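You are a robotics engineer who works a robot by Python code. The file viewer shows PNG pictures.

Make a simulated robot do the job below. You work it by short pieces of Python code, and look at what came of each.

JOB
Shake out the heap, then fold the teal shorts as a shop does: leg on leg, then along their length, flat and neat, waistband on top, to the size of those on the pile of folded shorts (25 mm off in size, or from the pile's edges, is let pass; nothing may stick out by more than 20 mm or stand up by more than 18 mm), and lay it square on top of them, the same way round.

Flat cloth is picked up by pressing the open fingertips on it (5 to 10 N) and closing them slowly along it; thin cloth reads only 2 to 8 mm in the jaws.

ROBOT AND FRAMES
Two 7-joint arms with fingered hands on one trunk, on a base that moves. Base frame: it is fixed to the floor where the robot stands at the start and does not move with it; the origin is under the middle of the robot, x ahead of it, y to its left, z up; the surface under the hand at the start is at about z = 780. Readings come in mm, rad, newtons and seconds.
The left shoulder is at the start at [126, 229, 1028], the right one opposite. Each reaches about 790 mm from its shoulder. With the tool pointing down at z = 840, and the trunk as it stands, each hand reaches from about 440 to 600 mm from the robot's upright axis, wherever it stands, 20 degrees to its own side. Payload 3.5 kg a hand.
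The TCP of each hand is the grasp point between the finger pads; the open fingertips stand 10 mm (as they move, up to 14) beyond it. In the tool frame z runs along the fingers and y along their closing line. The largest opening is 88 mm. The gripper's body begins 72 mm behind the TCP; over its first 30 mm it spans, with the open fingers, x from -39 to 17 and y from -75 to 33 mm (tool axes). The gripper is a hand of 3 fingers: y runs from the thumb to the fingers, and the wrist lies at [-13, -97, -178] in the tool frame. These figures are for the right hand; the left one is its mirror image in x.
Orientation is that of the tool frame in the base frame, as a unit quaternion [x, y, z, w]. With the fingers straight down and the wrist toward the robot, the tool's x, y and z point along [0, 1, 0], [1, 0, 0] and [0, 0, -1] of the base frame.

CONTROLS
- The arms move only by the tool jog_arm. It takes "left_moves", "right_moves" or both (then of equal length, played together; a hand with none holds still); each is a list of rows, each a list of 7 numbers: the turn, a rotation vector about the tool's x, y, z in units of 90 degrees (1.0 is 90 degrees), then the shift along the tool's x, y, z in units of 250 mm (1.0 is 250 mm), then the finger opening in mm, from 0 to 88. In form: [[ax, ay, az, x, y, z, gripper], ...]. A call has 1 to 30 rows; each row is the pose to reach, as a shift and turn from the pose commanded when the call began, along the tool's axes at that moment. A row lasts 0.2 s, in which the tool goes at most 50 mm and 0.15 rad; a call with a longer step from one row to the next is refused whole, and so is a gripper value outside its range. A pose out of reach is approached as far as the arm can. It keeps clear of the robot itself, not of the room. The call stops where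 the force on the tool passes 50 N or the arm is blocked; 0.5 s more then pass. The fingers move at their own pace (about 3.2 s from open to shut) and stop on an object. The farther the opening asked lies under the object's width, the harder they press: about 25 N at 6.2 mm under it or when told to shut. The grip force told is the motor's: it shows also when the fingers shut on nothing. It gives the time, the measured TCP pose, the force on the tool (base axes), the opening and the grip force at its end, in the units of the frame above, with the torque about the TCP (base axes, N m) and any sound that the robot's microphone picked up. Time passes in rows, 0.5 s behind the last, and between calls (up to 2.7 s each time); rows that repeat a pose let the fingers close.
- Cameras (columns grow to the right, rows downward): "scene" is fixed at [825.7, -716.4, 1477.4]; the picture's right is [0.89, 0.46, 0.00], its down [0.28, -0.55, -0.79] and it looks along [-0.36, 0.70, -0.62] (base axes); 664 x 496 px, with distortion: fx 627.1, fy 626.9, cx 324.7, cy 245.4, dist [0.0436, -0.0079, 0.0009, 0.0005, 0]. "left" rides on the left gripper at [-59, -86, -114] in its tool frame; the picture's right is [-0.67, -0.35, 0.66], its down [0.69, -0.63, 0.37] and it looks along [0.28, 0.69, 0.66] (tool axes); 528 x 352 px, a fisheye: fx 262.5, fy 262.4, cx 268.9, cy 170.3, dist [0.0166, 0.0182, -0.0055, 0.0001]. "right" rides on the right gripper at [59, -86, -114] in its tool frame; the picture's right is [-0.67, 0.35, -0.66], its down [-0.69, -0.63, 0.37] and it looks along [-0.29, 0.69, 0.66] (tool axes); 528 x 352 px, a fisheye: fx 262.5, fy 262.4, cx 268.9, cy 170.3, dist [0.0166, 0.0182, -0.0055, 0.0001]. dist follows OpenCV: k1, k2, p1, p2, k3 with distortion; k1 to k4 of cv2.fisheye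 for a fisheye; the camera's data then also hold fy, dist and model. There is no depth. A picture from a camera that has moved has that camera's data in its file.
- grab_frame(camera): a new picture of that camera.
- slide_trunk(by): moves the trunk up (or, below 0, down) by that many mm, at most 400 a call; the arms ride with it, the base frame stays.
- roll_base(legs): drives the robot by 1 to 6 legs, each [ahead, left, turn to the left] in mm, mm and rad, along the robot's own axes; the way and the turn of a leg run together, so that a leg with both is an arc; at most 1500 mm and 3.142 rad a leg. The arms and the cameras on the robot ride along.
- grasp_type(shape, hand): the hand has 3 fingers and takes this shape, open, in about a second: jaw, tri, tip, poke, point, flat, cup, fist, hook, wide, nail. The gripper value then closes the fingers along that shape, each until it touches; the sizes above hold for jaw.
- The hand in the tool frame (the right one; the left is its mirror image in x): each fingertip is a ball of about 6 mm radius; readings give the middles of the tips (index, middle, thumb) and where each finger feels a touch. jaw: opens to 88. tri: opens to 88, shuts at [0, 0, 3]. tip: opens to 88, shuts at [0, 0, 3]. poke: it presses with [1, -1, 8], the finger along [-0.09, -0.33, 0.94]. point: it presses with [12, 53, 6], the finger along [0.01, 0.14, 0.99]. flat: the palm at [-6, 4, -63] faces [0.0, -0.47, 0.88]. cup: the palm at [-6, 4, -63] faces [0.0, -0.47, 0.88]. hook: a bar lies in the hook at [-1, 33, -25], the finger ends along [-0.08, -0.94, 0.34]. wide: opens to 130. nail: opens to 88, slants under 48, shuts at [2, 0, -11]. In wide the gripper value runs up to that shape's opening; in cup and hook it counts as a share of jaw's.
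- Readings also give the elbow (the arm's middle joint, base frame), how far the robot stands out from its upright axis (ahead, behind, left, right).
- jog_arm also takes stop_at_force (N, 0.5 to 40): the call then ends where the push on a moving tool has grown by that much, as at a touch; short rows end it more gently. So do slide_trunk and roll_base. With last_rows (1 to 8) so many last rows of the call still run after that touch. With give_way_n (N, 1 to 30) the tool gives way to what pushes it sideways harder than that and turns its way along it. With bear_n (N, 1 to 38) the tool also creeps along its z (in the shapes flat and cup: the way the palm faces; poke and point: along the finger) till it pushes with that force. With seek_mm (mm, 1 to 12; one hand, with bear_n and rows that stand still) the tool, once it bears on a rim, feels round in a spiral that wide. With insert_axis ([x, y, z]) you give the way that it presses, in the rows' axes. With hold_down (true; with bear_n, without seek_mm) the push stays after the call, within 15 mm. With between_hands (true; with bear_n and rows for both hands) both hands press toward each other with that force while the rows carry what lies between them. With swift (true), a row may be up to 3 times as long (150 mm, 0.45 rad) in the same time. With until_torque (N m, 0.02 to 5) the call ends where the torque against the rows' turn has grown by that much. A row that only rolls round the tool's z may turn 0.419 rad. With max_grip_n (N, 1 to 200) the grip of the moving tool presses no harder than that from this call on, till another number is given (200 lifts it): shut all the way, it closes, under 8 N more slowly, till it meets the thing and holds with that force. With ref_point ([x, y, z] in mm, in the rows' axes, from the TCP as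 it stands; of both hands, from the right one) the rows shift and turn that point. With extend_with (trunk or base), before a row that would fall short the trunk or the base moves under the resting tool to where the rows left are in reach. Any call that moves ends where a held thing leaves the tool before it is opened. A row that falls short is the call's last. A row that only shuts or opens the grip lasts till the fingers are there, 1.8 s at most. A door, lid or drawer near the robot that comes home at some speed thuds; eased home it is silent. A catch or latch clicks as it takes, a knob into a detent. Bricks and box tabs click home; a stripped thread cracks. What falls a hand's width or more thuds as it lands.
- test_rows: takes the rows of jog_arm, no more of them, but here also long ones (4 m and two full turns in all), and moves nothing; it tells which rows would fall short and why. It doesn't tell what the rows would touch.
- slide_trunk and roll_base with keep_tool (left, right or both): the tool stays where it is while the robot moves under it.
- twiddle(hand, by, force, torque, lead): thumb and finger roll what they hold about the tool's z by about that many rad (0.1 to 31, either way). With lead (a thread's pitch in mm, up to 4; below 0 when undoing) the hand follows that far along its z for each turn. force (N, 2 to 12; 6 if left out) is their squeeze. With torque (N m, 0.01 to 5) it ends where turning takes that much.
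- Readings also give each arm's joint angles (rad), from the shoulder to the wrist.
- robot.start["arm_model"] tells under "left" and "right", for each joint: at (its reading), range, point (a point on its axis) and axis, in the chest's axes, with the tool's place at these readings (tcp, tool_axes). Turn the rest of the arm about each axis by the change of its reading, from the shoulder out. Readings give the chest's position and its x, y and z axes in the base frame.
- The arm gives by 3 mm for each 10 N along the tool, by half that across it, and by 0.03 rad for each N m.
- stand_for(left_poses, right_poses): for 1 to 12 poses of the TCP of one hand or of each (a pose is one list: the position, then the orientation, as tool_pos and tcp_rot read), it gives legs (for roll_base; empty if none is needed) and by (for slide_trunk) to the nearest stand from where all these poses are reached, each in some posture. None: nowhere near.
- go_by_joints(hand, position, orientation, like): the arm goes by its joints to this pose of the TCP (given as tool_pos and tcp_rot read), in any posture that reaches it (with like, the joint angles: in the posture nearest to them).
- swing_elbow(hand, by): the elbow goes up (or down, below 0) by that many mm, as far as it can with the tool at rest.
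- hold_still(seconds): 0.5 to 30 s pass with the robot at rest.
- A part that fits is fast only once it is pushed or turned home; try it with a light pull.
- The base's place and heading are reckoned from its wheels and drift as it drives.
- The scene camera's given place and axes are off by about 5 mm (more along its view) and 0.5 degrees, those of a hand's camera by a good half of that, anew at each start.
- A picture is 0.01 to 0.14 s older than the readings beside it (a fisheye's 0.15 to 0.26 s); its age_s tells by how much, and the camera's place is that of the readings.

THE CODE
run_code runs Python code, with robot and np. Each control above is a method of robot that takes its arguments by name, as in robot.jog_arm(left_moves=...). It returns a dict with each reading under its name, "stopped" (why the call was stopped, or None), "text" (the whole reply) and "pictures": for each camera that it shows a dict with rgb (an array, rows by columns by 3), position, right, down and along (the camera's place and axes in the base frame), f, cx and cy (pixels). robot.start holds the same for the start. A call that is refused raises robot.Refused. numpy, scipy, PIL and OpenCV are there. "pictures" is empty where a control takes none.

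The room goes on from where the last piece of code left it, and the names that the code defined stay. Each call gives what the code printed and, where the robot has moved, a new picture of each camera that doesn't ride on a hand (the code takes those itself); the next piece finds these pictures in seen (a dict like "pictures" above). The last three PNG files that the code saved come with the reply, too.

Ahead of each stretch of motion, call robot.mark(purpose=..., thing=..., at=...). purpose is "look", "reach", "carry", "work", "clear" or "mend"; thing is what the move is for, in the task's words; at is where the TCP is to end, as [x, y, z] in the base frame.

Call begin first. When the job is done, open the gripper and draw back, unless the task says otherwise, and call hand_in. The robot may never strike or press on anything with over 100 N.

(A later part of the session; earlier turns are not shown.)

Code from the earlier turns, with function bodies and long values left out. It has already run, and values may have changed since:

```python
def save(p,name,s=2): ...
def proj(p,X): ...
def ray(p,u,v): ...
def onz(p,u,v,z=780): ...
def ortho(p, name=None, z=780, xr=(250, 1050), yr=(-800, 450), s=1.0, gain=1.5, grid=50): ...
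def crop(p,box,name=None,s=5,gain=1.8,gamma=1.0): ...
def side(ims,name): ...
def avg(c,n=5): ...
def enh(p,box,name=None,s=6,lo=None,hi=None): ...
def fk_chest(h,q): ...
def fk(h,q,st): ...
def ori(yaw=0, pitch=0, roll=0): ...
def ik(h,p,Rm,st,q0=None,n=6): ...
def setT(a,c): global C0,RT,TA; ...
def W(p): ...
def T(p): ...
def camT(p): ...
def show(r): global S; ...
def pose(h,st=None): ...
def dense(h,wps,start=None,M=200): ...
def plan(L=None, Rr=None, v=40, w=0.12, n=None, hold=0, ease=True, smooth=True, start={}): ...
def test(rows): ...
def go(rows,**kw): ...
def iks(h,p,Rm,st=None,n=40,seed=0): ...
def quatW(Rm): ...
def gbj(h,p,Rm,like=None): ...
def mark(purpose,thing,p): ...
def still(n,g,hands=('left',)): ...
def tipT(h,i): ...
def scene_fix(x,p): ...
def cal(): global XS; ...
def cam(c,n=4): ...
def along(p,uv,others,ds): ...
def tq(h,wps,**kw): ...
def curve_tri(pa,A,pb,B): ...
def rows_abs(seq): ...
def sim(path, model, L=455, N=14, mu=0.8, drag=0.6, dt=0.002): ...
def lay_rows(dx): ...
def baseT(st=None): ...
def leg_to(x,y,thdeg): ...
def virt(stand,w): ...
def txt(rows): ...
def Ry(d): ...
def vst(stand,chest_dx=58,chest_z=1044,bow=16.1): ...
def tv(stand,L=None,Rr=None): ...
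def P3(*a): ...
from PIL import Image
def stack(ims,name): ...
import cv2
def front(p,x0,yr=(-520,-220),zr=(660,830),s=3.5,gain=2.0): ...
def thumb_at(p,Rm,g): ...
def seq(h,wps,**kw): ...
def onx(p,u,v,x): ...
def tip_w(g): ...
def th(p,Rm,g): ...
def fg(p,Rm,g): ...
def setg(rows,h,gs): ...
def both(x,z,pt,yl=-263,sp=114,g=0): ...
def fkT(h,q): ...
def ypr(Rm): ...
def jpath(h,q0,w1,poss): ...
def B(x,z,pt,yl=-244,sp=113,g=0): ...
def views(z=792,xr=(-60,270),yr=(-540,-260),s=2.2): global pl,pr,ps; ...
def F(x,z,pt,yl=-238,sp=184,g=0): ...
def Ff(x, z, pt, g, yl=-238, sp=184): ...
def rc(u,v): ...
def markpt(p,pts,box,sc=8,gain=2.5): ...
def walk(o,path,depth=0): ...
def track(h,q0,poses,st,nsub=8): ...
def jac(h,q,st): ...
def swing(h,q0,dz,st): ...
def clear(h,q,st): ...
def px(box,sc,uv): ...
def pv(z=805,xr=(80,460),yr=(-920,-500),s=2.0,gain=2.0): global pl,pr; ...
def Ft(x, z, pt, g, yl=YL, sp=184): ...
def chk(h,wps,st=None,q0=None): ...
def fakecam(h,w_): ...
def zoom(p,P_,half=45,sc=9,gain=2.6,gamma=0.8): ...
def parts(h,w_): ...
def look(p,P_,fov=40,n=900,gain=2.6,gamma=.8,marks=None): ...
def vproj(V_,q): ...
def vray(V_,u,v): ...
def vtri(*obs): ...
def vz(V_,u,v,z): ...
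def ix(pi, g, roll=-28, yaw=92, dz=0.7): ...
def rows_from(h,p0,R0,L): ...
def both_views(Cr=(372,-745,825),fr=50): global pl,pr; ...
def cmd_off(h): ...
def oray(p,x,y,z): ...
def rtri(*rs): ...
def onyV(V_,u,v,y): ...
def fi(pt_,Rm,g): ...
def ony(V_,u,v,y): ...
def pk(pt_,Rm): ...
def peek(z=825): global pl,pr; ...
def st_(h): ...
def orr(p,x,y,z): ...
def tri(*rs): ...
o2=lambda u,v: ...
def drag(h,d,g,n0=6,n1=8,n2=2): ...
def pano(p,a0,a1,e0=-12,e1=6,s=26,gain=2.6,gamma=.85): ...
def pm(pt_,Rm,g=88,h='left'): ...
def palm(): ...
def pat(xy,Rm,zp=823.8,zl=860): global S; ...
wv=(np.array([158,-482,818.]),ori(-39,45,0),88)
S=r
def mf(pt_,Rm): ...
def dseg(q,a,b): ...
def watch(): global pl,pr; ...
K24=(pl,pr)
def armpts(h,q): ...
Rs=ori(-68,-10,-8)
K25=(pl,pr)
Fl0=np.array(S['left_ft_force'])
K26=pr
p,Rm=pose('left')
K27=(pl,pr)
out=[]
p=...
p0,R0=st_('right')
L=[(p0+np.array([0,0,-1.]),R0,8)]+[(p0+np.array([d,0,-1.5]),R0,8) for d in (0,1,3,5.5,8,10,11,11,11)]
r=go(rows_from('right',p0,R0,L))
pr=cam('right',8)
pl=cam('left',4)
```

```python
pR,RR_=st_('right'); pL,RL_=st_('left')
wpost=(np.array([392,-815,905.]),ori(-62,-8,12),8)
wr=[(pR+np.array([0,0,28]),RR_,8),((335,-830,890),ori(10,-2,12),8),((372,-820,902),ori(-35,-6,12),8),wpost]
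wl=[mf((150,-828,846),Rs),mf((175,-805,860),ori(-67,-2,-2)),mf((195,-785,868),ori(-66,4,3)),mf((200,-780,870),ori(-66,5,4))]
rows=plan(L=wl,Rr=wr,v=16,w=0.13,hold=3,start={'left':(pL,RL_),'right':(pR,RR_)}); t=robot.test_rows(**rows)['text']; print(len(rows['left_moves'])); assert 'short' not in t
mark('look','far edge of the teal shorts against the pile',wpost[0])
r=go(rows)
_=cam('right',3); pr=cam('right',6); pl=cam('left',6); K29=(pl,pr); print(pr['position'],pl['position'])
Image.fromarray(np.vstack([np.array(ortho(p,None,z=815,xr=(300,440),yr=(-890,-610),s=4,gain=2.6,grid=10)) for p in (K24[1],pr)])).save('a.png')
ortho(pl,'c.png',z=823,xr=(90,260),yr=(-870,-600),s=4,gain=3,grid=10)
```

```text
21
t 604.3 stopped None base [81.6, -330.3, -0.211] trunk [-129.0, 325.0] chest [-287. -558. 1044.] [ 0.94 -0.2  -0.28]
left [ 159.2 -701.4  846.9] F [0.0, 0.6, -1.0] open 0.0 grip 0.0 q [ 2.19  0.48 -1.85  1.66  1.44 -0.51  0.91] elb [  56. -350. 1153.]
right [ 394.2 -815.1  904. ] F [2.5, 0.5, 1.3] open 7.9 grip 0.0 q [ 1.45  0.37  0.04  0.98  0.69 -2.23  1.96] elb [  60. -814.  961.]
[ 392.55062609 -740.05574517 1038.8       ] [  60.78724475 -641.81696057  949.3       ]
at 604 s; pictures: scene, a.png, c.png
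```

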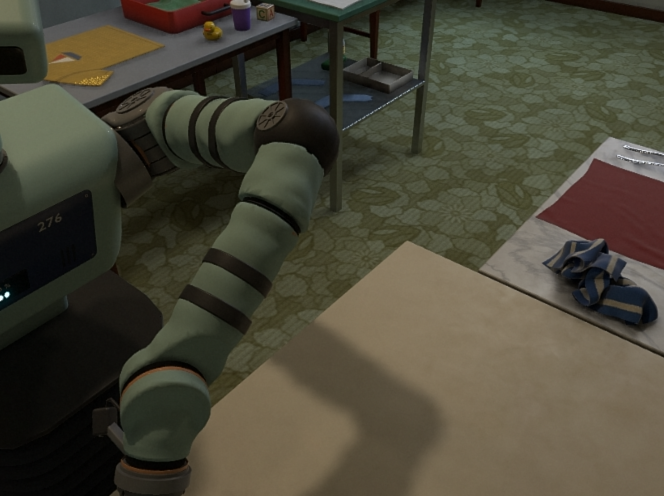

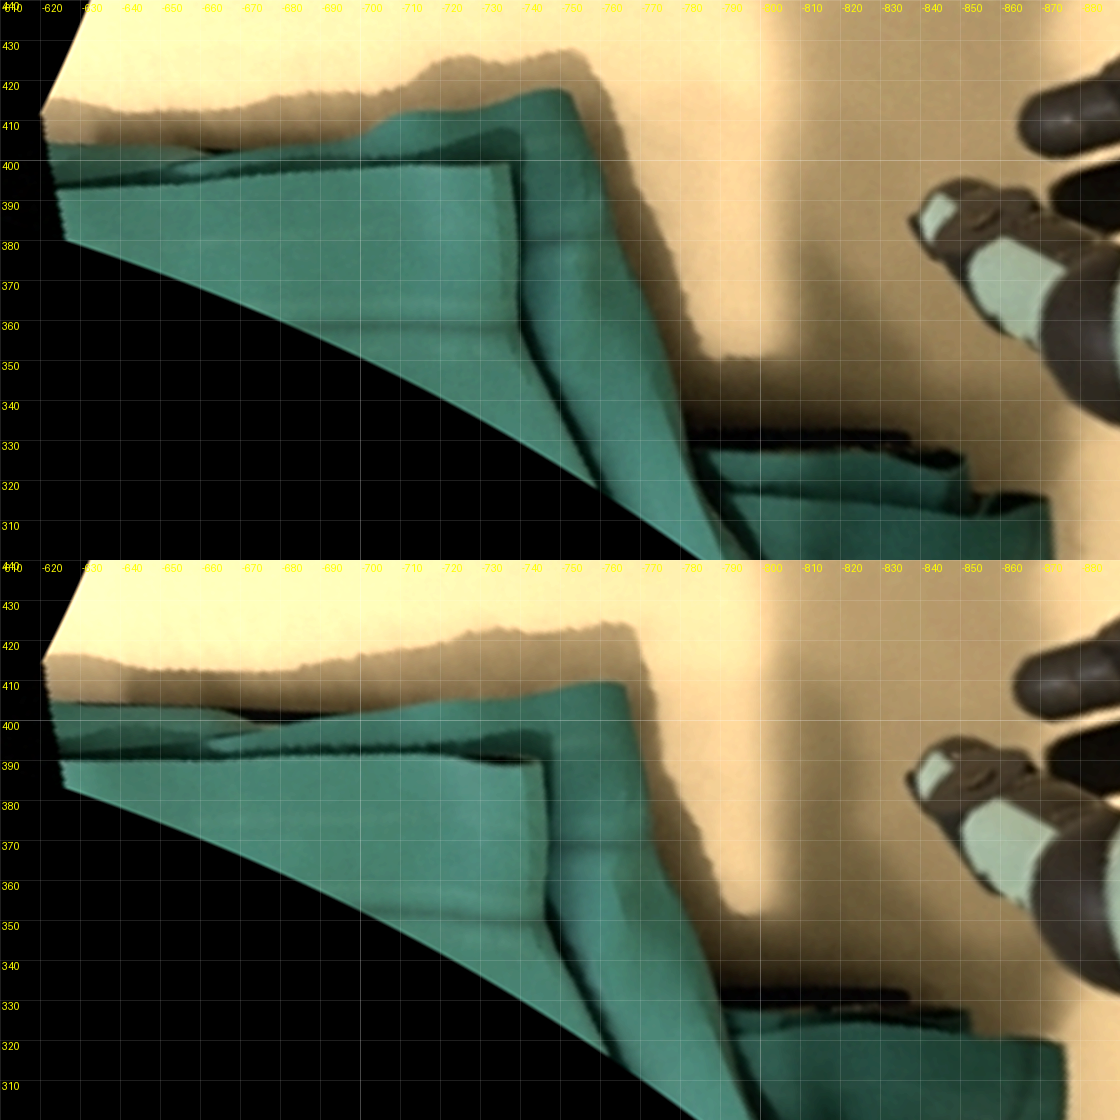

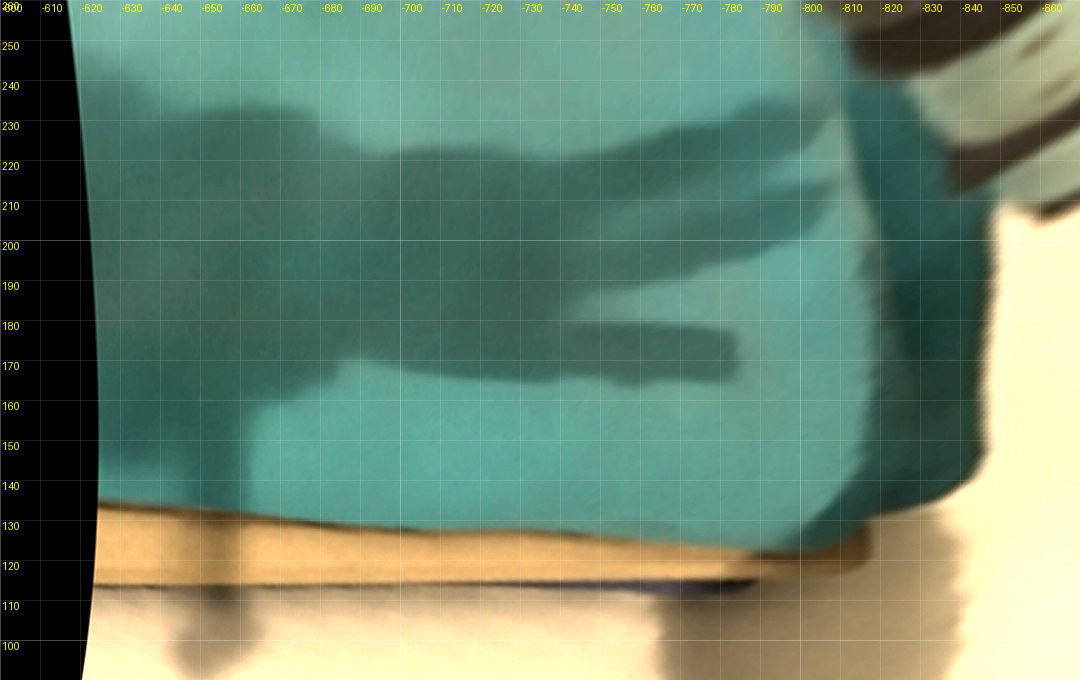

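```python
Rb=ori(24,-2,8)
wr=[((385,-790,898),ori(-30,-5,11),8),((368,-750,880),ori(10,-2,9),8),((360,-734,858),Rb,8),((360,-733,846),Rb,8)]
wl=[mf((190,-795,864),ori(-66,2,1)),mf((172,-820,850),ori(-67,-7,-6)),mf((163,-828,835),Rs),mf((163,-828,818),Rs)]
q=chk('right',wr+[((362,-734,830),Rb,8),((386,-738,822),Rb,8)]); chk('left',wl)
o=track('right',S['right_joint angles'],wr+[((362,-734,830),Rb,8),((386,-738,822),Rb,8)],S,nsub=4)
for x,w_,wR in zip(o,wl+[wl[-1]]*2,wr+[((362,-734,830),Rb,8),((386,-738,822),Rb,8)]):
    Pt=armpts('right',x[0]); Lp=[w_[0]+w_[1]@np.array(v) for v in ([6,40,-65],[6,10,-95],[6,-30,-125],[13,-97,-178],[-59,-86,-114])]
    print(Pt[3].round(),'forearm',[round(dseg(v,Pt[3],Pt[5])) for v in Lp],'cam',[round(np.linalg.norm(v-parts('right',wR)['cam'])) for v in Lp])
```

```text
right j4 [1.17, 1.21, 1.16, 1.16, 1.13, 0.93] table [87.0, 73.0, 67.0, 61.0, 56.0, 77.0] ('wall', [123.0, 109.0, 113.0, 113.0, 113.0, 123.0]) err 0 q [ 1.3   0.43 -0.06  0.93  1.19 -1.63  0.3 ]
left j4 [1.59, 1.38, 1.3, 1.29] table [187.0, 200.0, 192.0, 175.0]  err 0 q [ 2.07  0.24 -1.71  1.29  2.15 -0.84  0.44]
[  48. -843.  933.] forearm [109, 113, 139, 206, 177] cam [209, 204, 213, 246, 299]
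[  39. -857.  919.] forearm [92, 91, 115, 180, 159] cam [167, 148, 144, 167, 226]
[  37. -853.  913.] forearm [84, 79, 101, 166, 147] cam [158, 137, 130, 152, 211]
[  34. -853.  907.] forearm [91, 83, 101, 163, 145] cam [162, 140, 130, 150, 211]
[  32. -853.  902.] forearm [84, 78, 100, 167, 146] cam [154, 135, 130, 157, 213]
[  44. -843.  923.] forearm [87, 78, 99, 167, 139] cam [168, 154, 154, 182, 237]
at 604 s; pictures: none, as the robot has not moved
```

```python
Rb=ori(10,-3,3)
wr=[((388,-800,902),ori(-45,-6,11),8),((375,-765,890),ori(-10,-3,7),8),((362,-738,872),Rb,8),((360,-733,856),Rb,8)]
wl=[mf((195,-700,885),ori(-58,14,2)),pm((125,-560,885),ori(-46,30,0)),pm((122,-490,876),ori(-40,42,0)),wv]
chk('right',wr); chk('left',wl)
rows=plan(L=wl,Rr=wr,v=22,w=0.13,hold=3); t=robot.test_rows(**rows)['text']; print(len(rows['left_moves'])); assert 'short' not in t
mark('reach','raised tip of the teal shorts waistband',wr[-1][0])
r=go(rows)
_=cam('left',3); pl=cam('left',6); pr=cam('right',6); K30=(pl,pr); print(pl['position'],pr['position'])
pano(pl,-10,-78).save('a.png')
ortho(pr,'c.png',z=825,xr=(250,460),yr=(-880,-540),s=3,gain=2.6,grid=10)
```

```text
right j4 [1.11, 1.23, 1.25, 1.26] table [96.0, 79.0, 69.0, 60.0] ('wall', [137.0, 117.0, 117.0, 118.0]) err 0 q [ 1.24  0.43 -0.12  1.26  1.09 -1.87  0.79]
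left j4 [2.01, 2.24, 2.31, 2.28] table [165.0, 102.0, 62.0, 43.0]  err 0 q [ 1.13  1.19 -1.37  2.28 -0.41 -0.85  2.06]
18
t 608.8 stopped None base [81.6, -330.3, -0.211] trunk [-129.0, 325.0] chest [-287. -557. 1043.] [ 0.94 -0.2  -0.28]
left [ 158.3 -479.9  818. ] F [-0.1, -1.4, 1.6] open 0.0 grip 0.0 q [ 1.1   1.2  -1.34  2.29 -0.41 -0.84  2.04] elb [-59. -84. 967.]
right [ 359.3 -731.8  856.3] F [4.0, 1.6, 3.9] open 7.9 grip 0.1 q [ 1.23  0.43 -0.12  1.29  1.09 -1.89  0.8 ] elb [  33. -849.  904.]
[  11.17288921 -436.14774624  836.3       ] [ 271.22213741 -694.57808213  977.6       ]
at 609 s; pictures: scene, a.png, c.png
```

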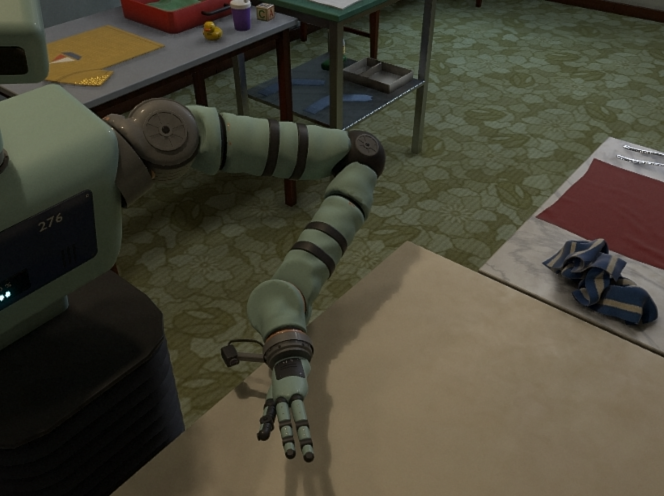

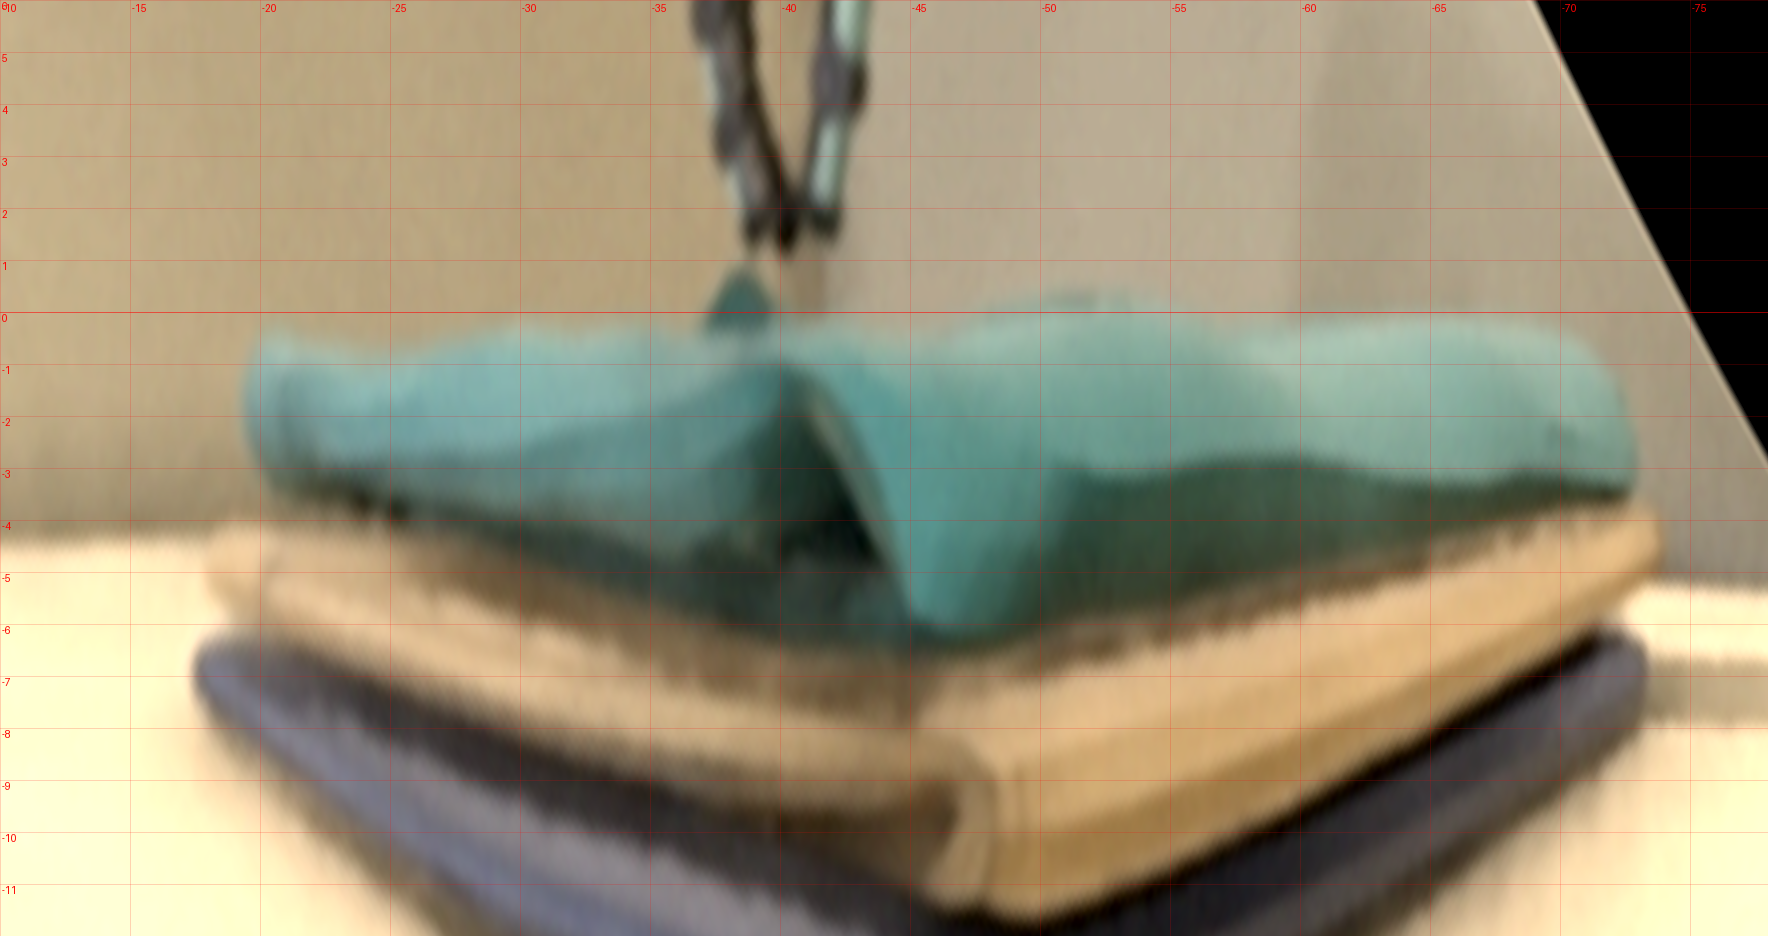

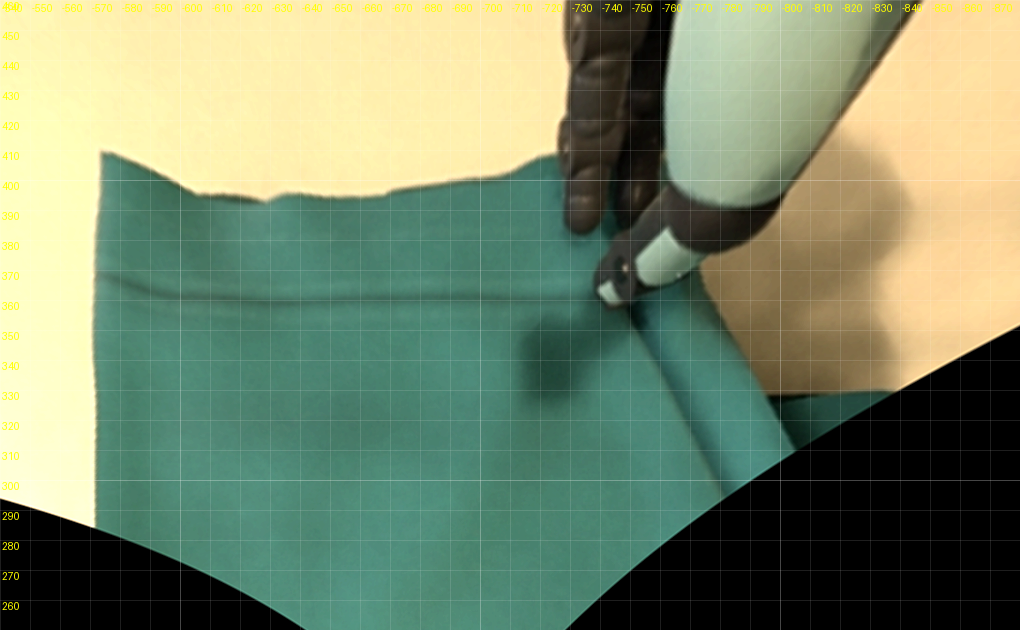

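```python
Fr0=np.array(S['right_ft_force'])
wr=[((358,-731,840),Rb,8),((360,-731,831),Rb,8),((370,-732,830),Rb,8),((380,-733,829.5),Rb,8)]
rows=plan(Rr=wr,v=5,w=0.1,hold=2); t=robot.test_rows(**rows)['text']; assert 'short' not in t
mark('work','upper layer of the teal shorts waistband (stroke flush, press flat)',(384,-735,824))
r=go(rows); print(np.array(r['right_ft_force'])-Fr0)
pl=cam('left',6); pr=cam('right',6); print(pr['position'])
pano(pl,-10,-78).save('a.png')
Image.fromarray(np.vstack([np.array(ortho(p,None,z=825,xr=(290,440),yr=(-840,-540),s=4,gain=2.6,grid=10)) for p in (K30[1],pr)])).save('c.png')
```

```text
t 611.7 stopped None base [81.6, -330.3, -0.211] trunk [-129.0, 325.0] chest [-288. -557. 1043.] [ 0.94 -0.2  -0.28]
left [ 158.2 -480.1  818.4] F [-0.4, -1.1, 1.0] open 0.0 grip 0.2 q [ 1.1   1.2  -1.34  2.29 -0.41 -0.84  2.04] elb [-59. -84. 967.]
right [ 379.6 -732.7  829.4] F [2.8, -0.3, 5.8] open 8.6 grip 0.1 q [ 1.26  0.42 -0.15  1.13  1.03 -1.73  0.69] elb [  37. -843.  910.]
[-1.2 -1.9  1.9]
[ 292.50344329 -696.04982269  951.4       ]
at 612 s; pictures: scene, a.png, c.png
```

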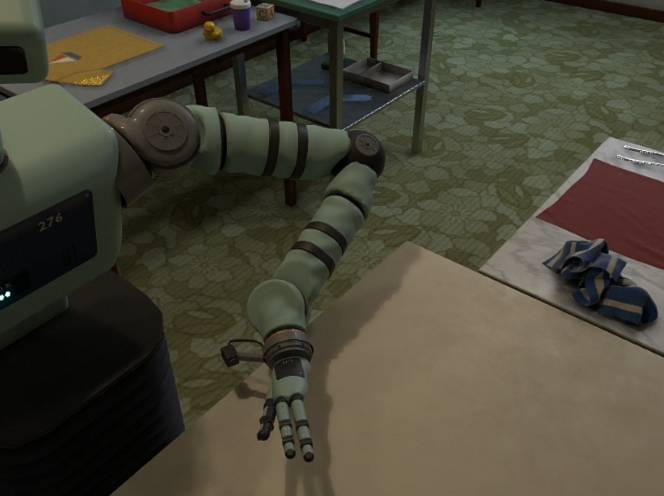

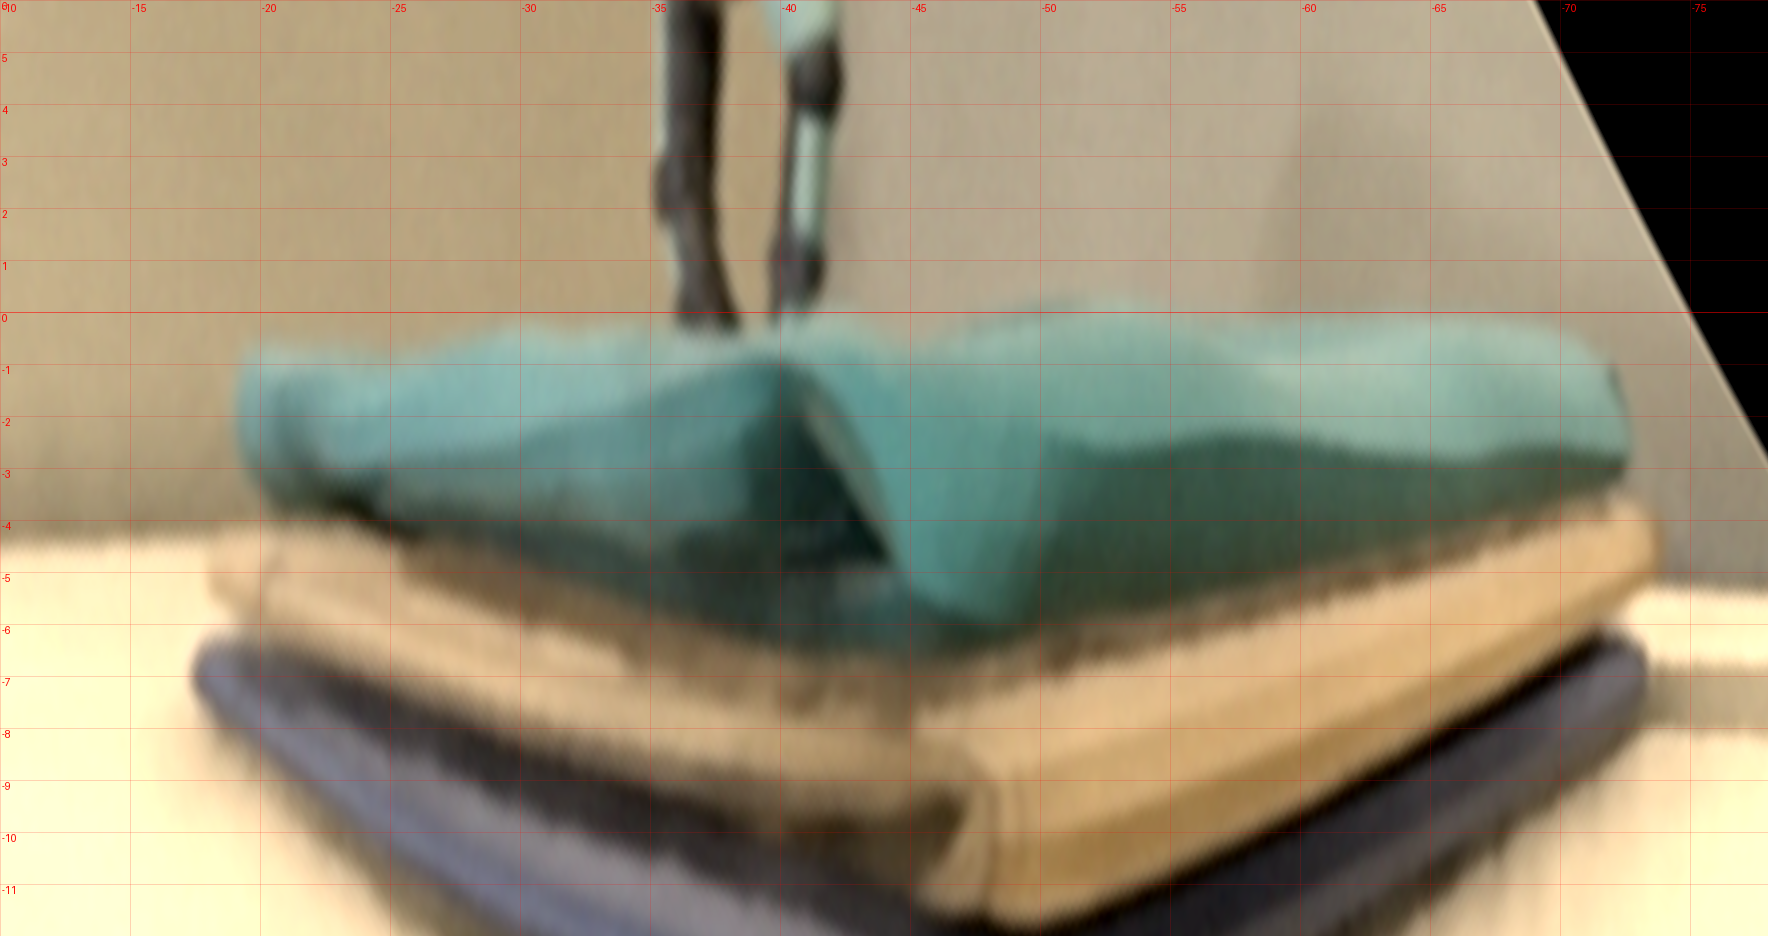

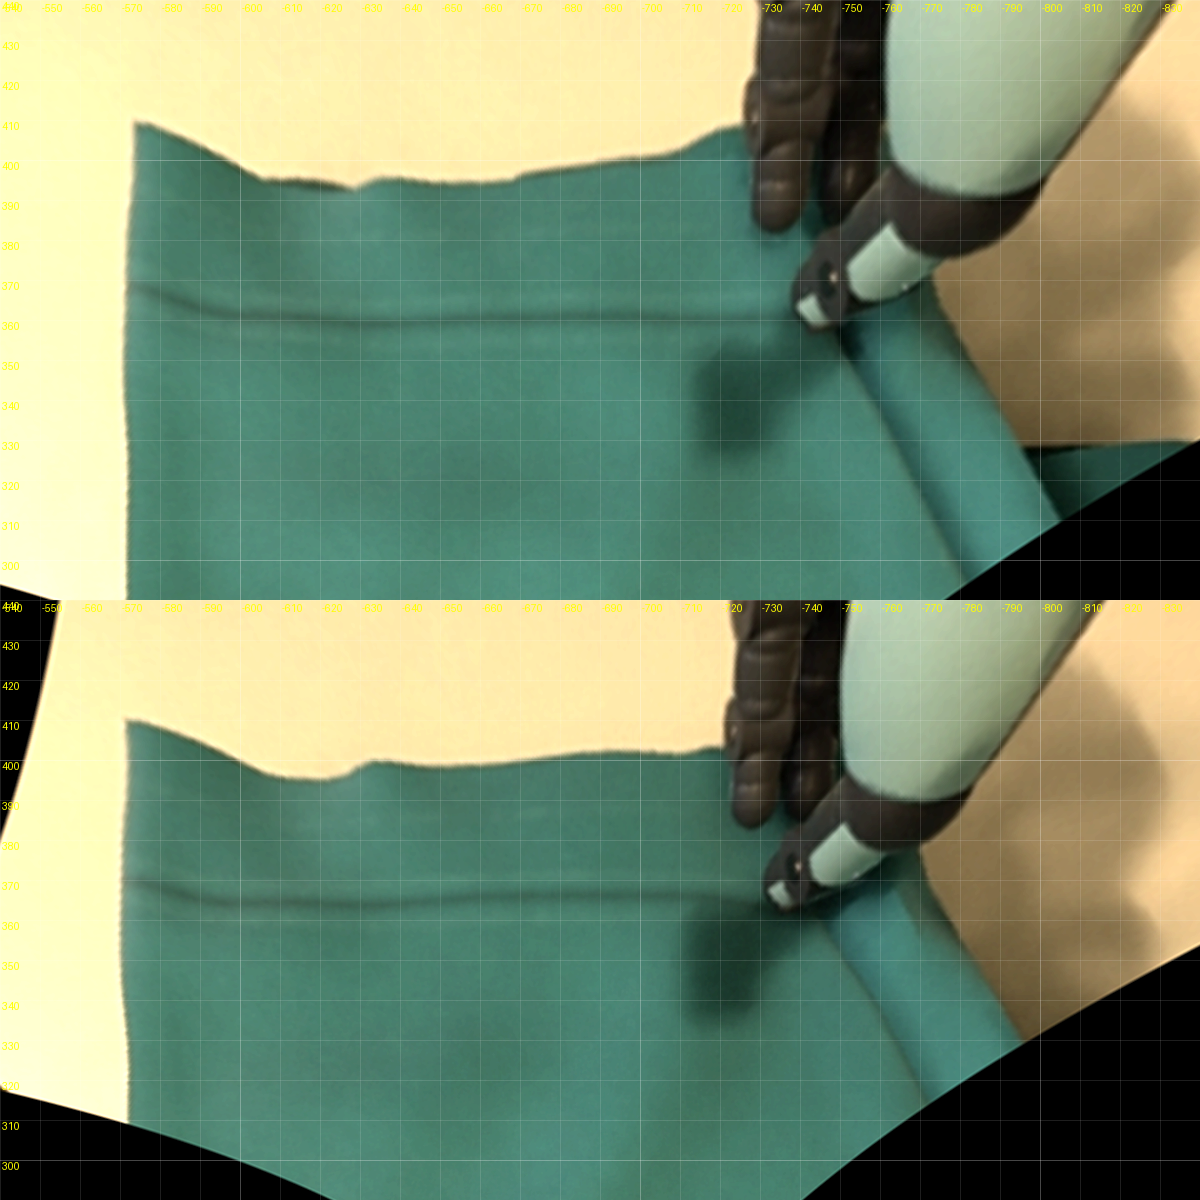

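```python
p0,R0=st_('right')
tg=np.array([382,-734,821.8])
L=[(p0+(tg-p0)*u,R0,8) for u in (.25,.5,.75,.92,1,1)]
r=go(rows_from('right',p0,R0,L)); print(np.array(r['right_ft_force'])-Fr0)
r=robot.hold_still(seconds=4); S=r
p0,R0=st_('right')
wr=[(p0+np.array([0,0,18]),R0,8),((384,-750,868),ori(0,-3,5),8),((389,-790,895),ori(-35,-6,9),8),wpost]
chk('right',wr)
rows=plan(Rr=wr,v=14,w=0.13,hold=3,start={'right':(p0,R0)}); t=robot.test_rows(**rows)['text']; assert 'short' not in t
mark('clear','teal shorts waistband',wpost[0])
r=go(rows)
_=cam('right',3); pr=cam('right',6); pl=cam('left',6); K31=(pl,pr); print(pr['position'],pl['position'])
Image.fromarray(np.vstack([np.array(ortho(p,None,z=815,xr=(300,440),yr=(-890,-610),s=4,gain=2.6,grid=10)) for p in (K29[1],pr)])).save('b.png')
pano(pl,-10,-78).save('a.png')
```

```text
t 613.4 stopped None base [81.6, -330.3, -0.211] trunk [-129.0, 325.0] chest [-290. -556. 1043.] [ 0.94 -0.2  -0.28]
left [ 157.6 -479.8  818.5] F [0.5, -1.6, 1.2] open 0.0 grip 0.1 q [ 1.1   1.2  -1.34  2.29 -0.41 -0.83  2.04] elb [-59. -84. 966.]
right [ 380.9 -732.9  827.1] F [1.3, 1.8, 13.9] open 10.1 grip 0.1 q [ 1.26  0.42 -0.15  1.12  1.02 -1.7   0.67] elb [  37. -843.  910.]
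[-2.7  0.2 10. ]
right j4 [1.08, 1.12, 1.07, 0.98] table [74.0, 82.0, 99.0, 114.0] ('wall', [127.0, 124.0, 134.0, 150.0]) err 0 q [ 1.44  0.38  0.03  0.98  0.69 -2.19  1.94]
t 618.9 stopped stopped in row 5 (right hand): the held thing left the tool; the commanded pose is now the measured one base [81.6, -330.3, -0.211] trunk [-129.0, 326.0] chest [-287. -557. 1043.] [ 0.94 -0.2  -0.28]
left [ 158.2 -480.6  818.5] F [-0.1, -0.5, 0.7] open 0.0 grip 0.0 q [ 1.1   1.2  -1.34  2.29 -0.41 -0.84  2.04] elb [-59. -84. 967.]
right [ 383.  -750.5  867.1] F [4.2, 0.4, 3.1] open 7.6 grip 0.1 q [ 1.3   0.44 -0.1   1.16  1.01 -1.85  0.92] elb [  42. -845.  923.]
[ 304.48213955 -702.78857894  990.9       ] [  11.1031037  -436.77633989  836.7       ]
at 619 s; pictures: scene, b.png, a.png
```

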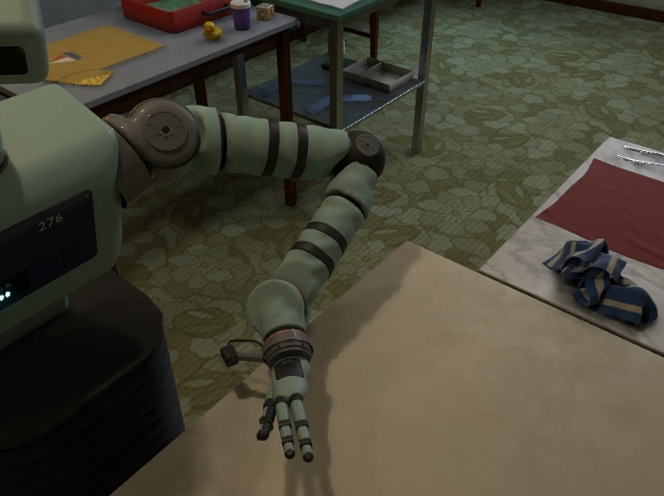

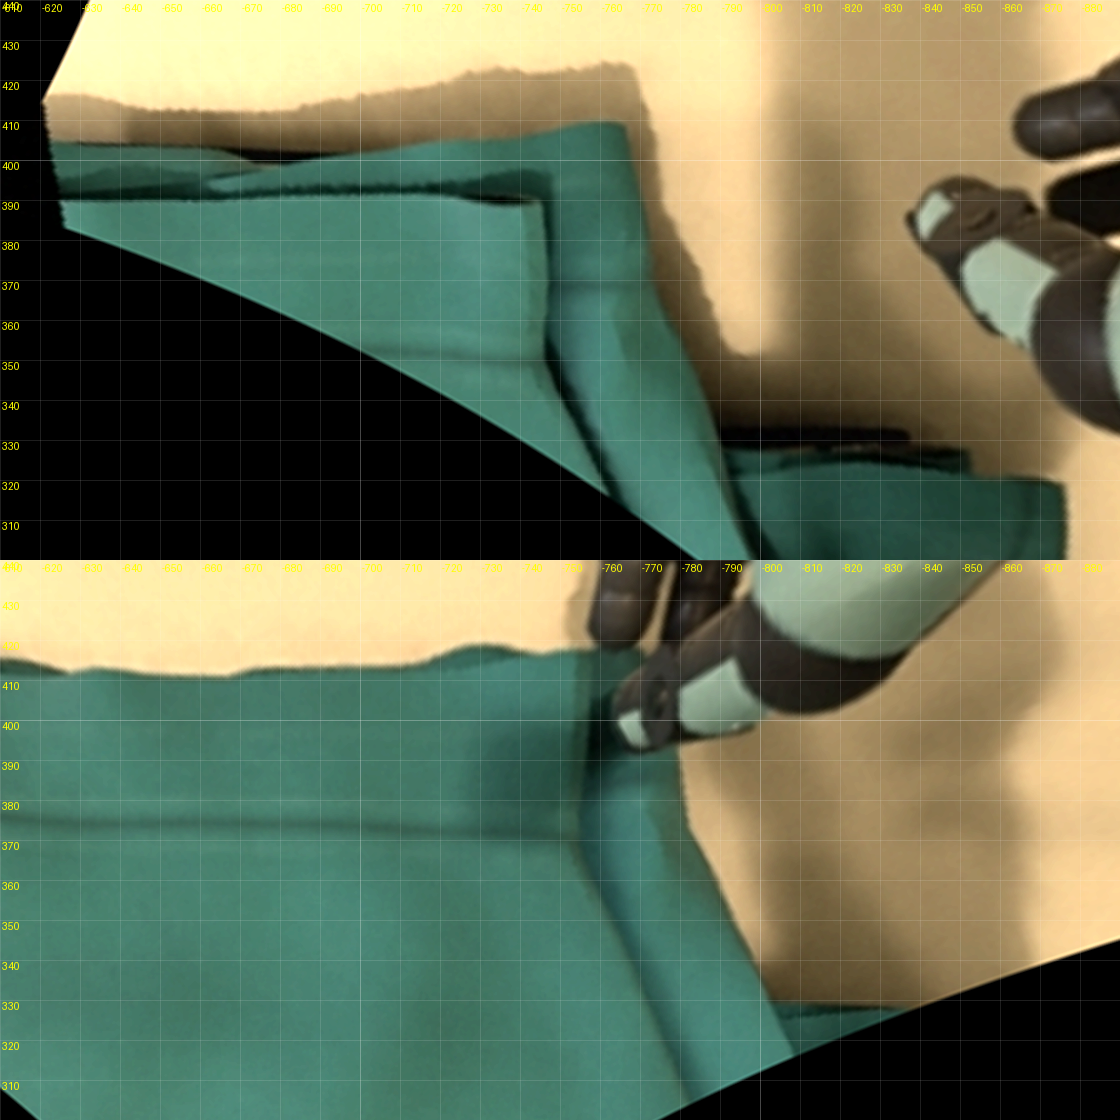

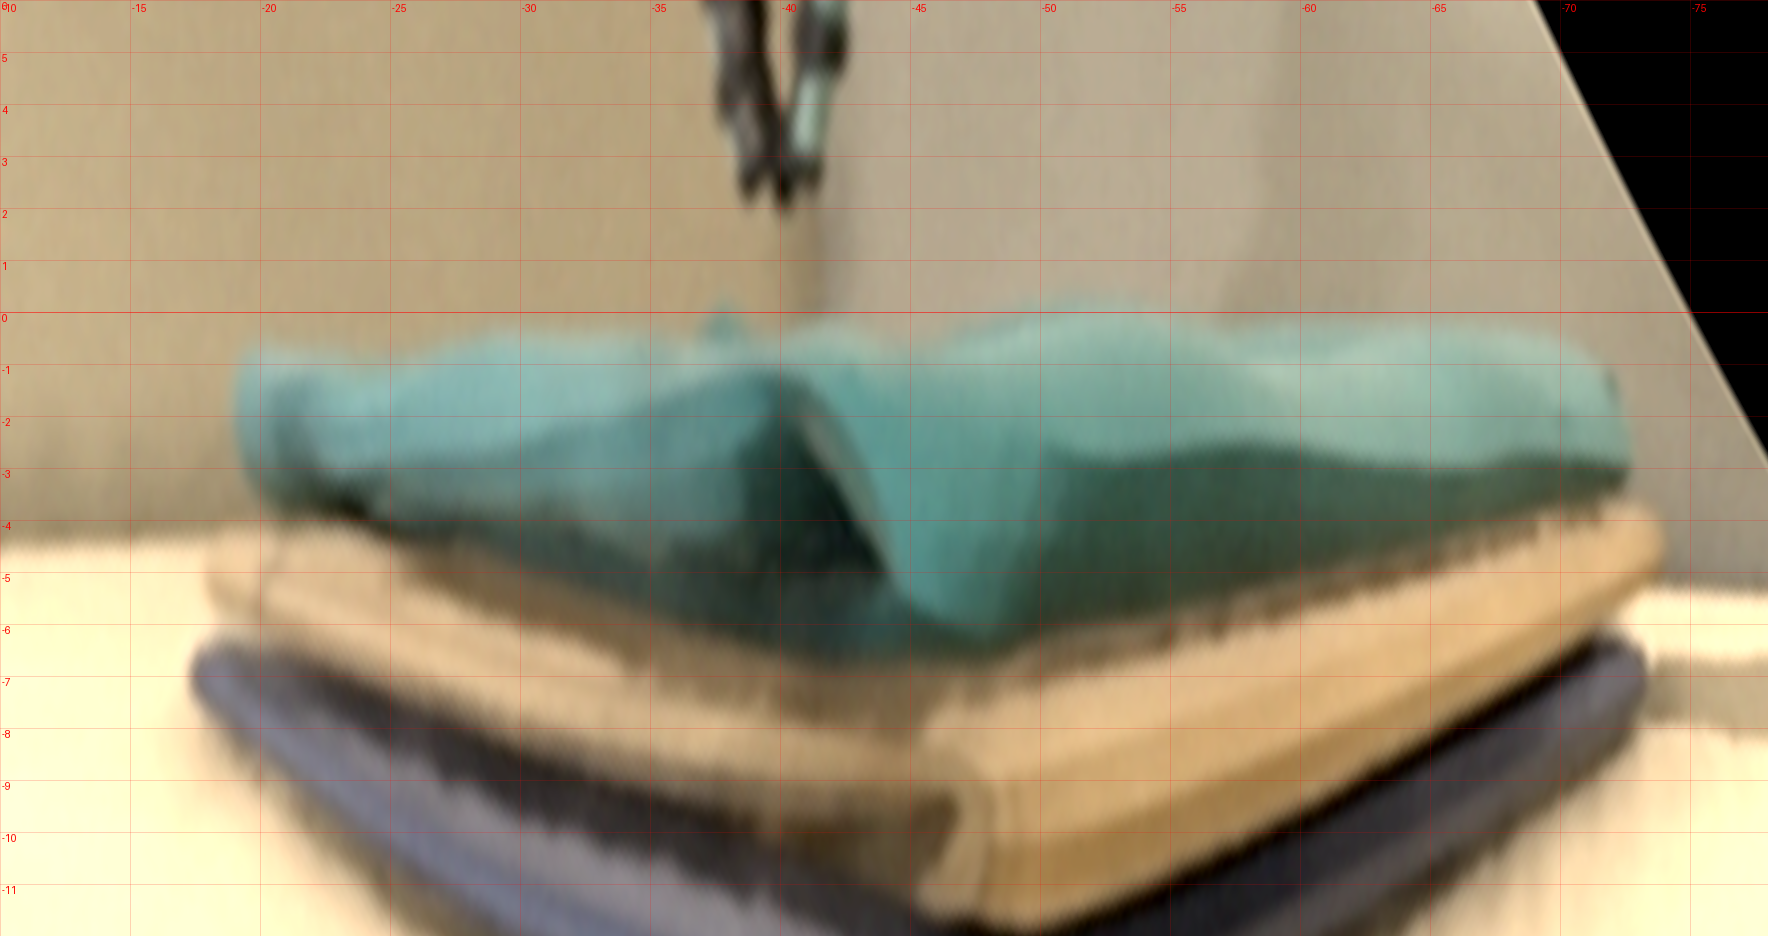

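```python
wr=[((389,-790,895),ori(-35,-6,9),8),wpost]
wl=[((165,-495,890),ori(-34,30,0),88),((190,-537,975),ori(-26,10,0),88)]
rows=plan(L=wl,Rr=wr,v=24,w=0.13,hold=4); t=robot.test_rows(**rows)['text']; assert 'short' not in t
mark('clear','teal shorts',wpost[0])
r=go(rows)
_=cam('right',3); pr=cam('right',6); pl=cam('left',6); K32=(pl,pr); print(pr['position'],pl['position'])
Image.fromarray(np.vstack([np.array(ortho(p,None,z=815,xr=(300,440),yr=(-890,-610),s=4,gain=2.6,grid=10)) for p in (K29[1],pr)])).save('b.png')
ortho(pl,'c.png',z=823,xr=(90,440),yr=(-900,-530),s=3,gain=2.2,grid=10)
Image.fromarray(np.clip(np.hstack([pl['rgb'],pr['rgb']])*2.2,0,255).astype('uint8')).resize((1848,616),Image.BICUBIC).save('a.png')
```

```text
t 622.8 stopped None base [81.6, -330.3, -0.211] trunk [-129.0, 326.0] chest [-287. -557. 1044.] [ 0.94 -0.2  -0.28]
left [ 189.1 -536.3  974.6] F [0.9, 0.4, -0.4] open 0.0 grip 0.0 q [ 2.08  1.03 -1.44  2.08  1.47 -1.27  1.62] elb [  18. -188. 1163.]
right [ 392.  -815.3  904.8] F [2.6, 1.8, 1.6] open 7.6 grip 0.1 q [ 1.43  0.36  0.07  1.02  0.67 -2.23  1.94] elb [  58. -814.  956.]
[ 387.89215931 -740.74761744 1039.7       ] [  69.32697346 -542.8276529  1071.2       ]
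at 623 s; pictures: scene, b.png, c.png, a.png
```

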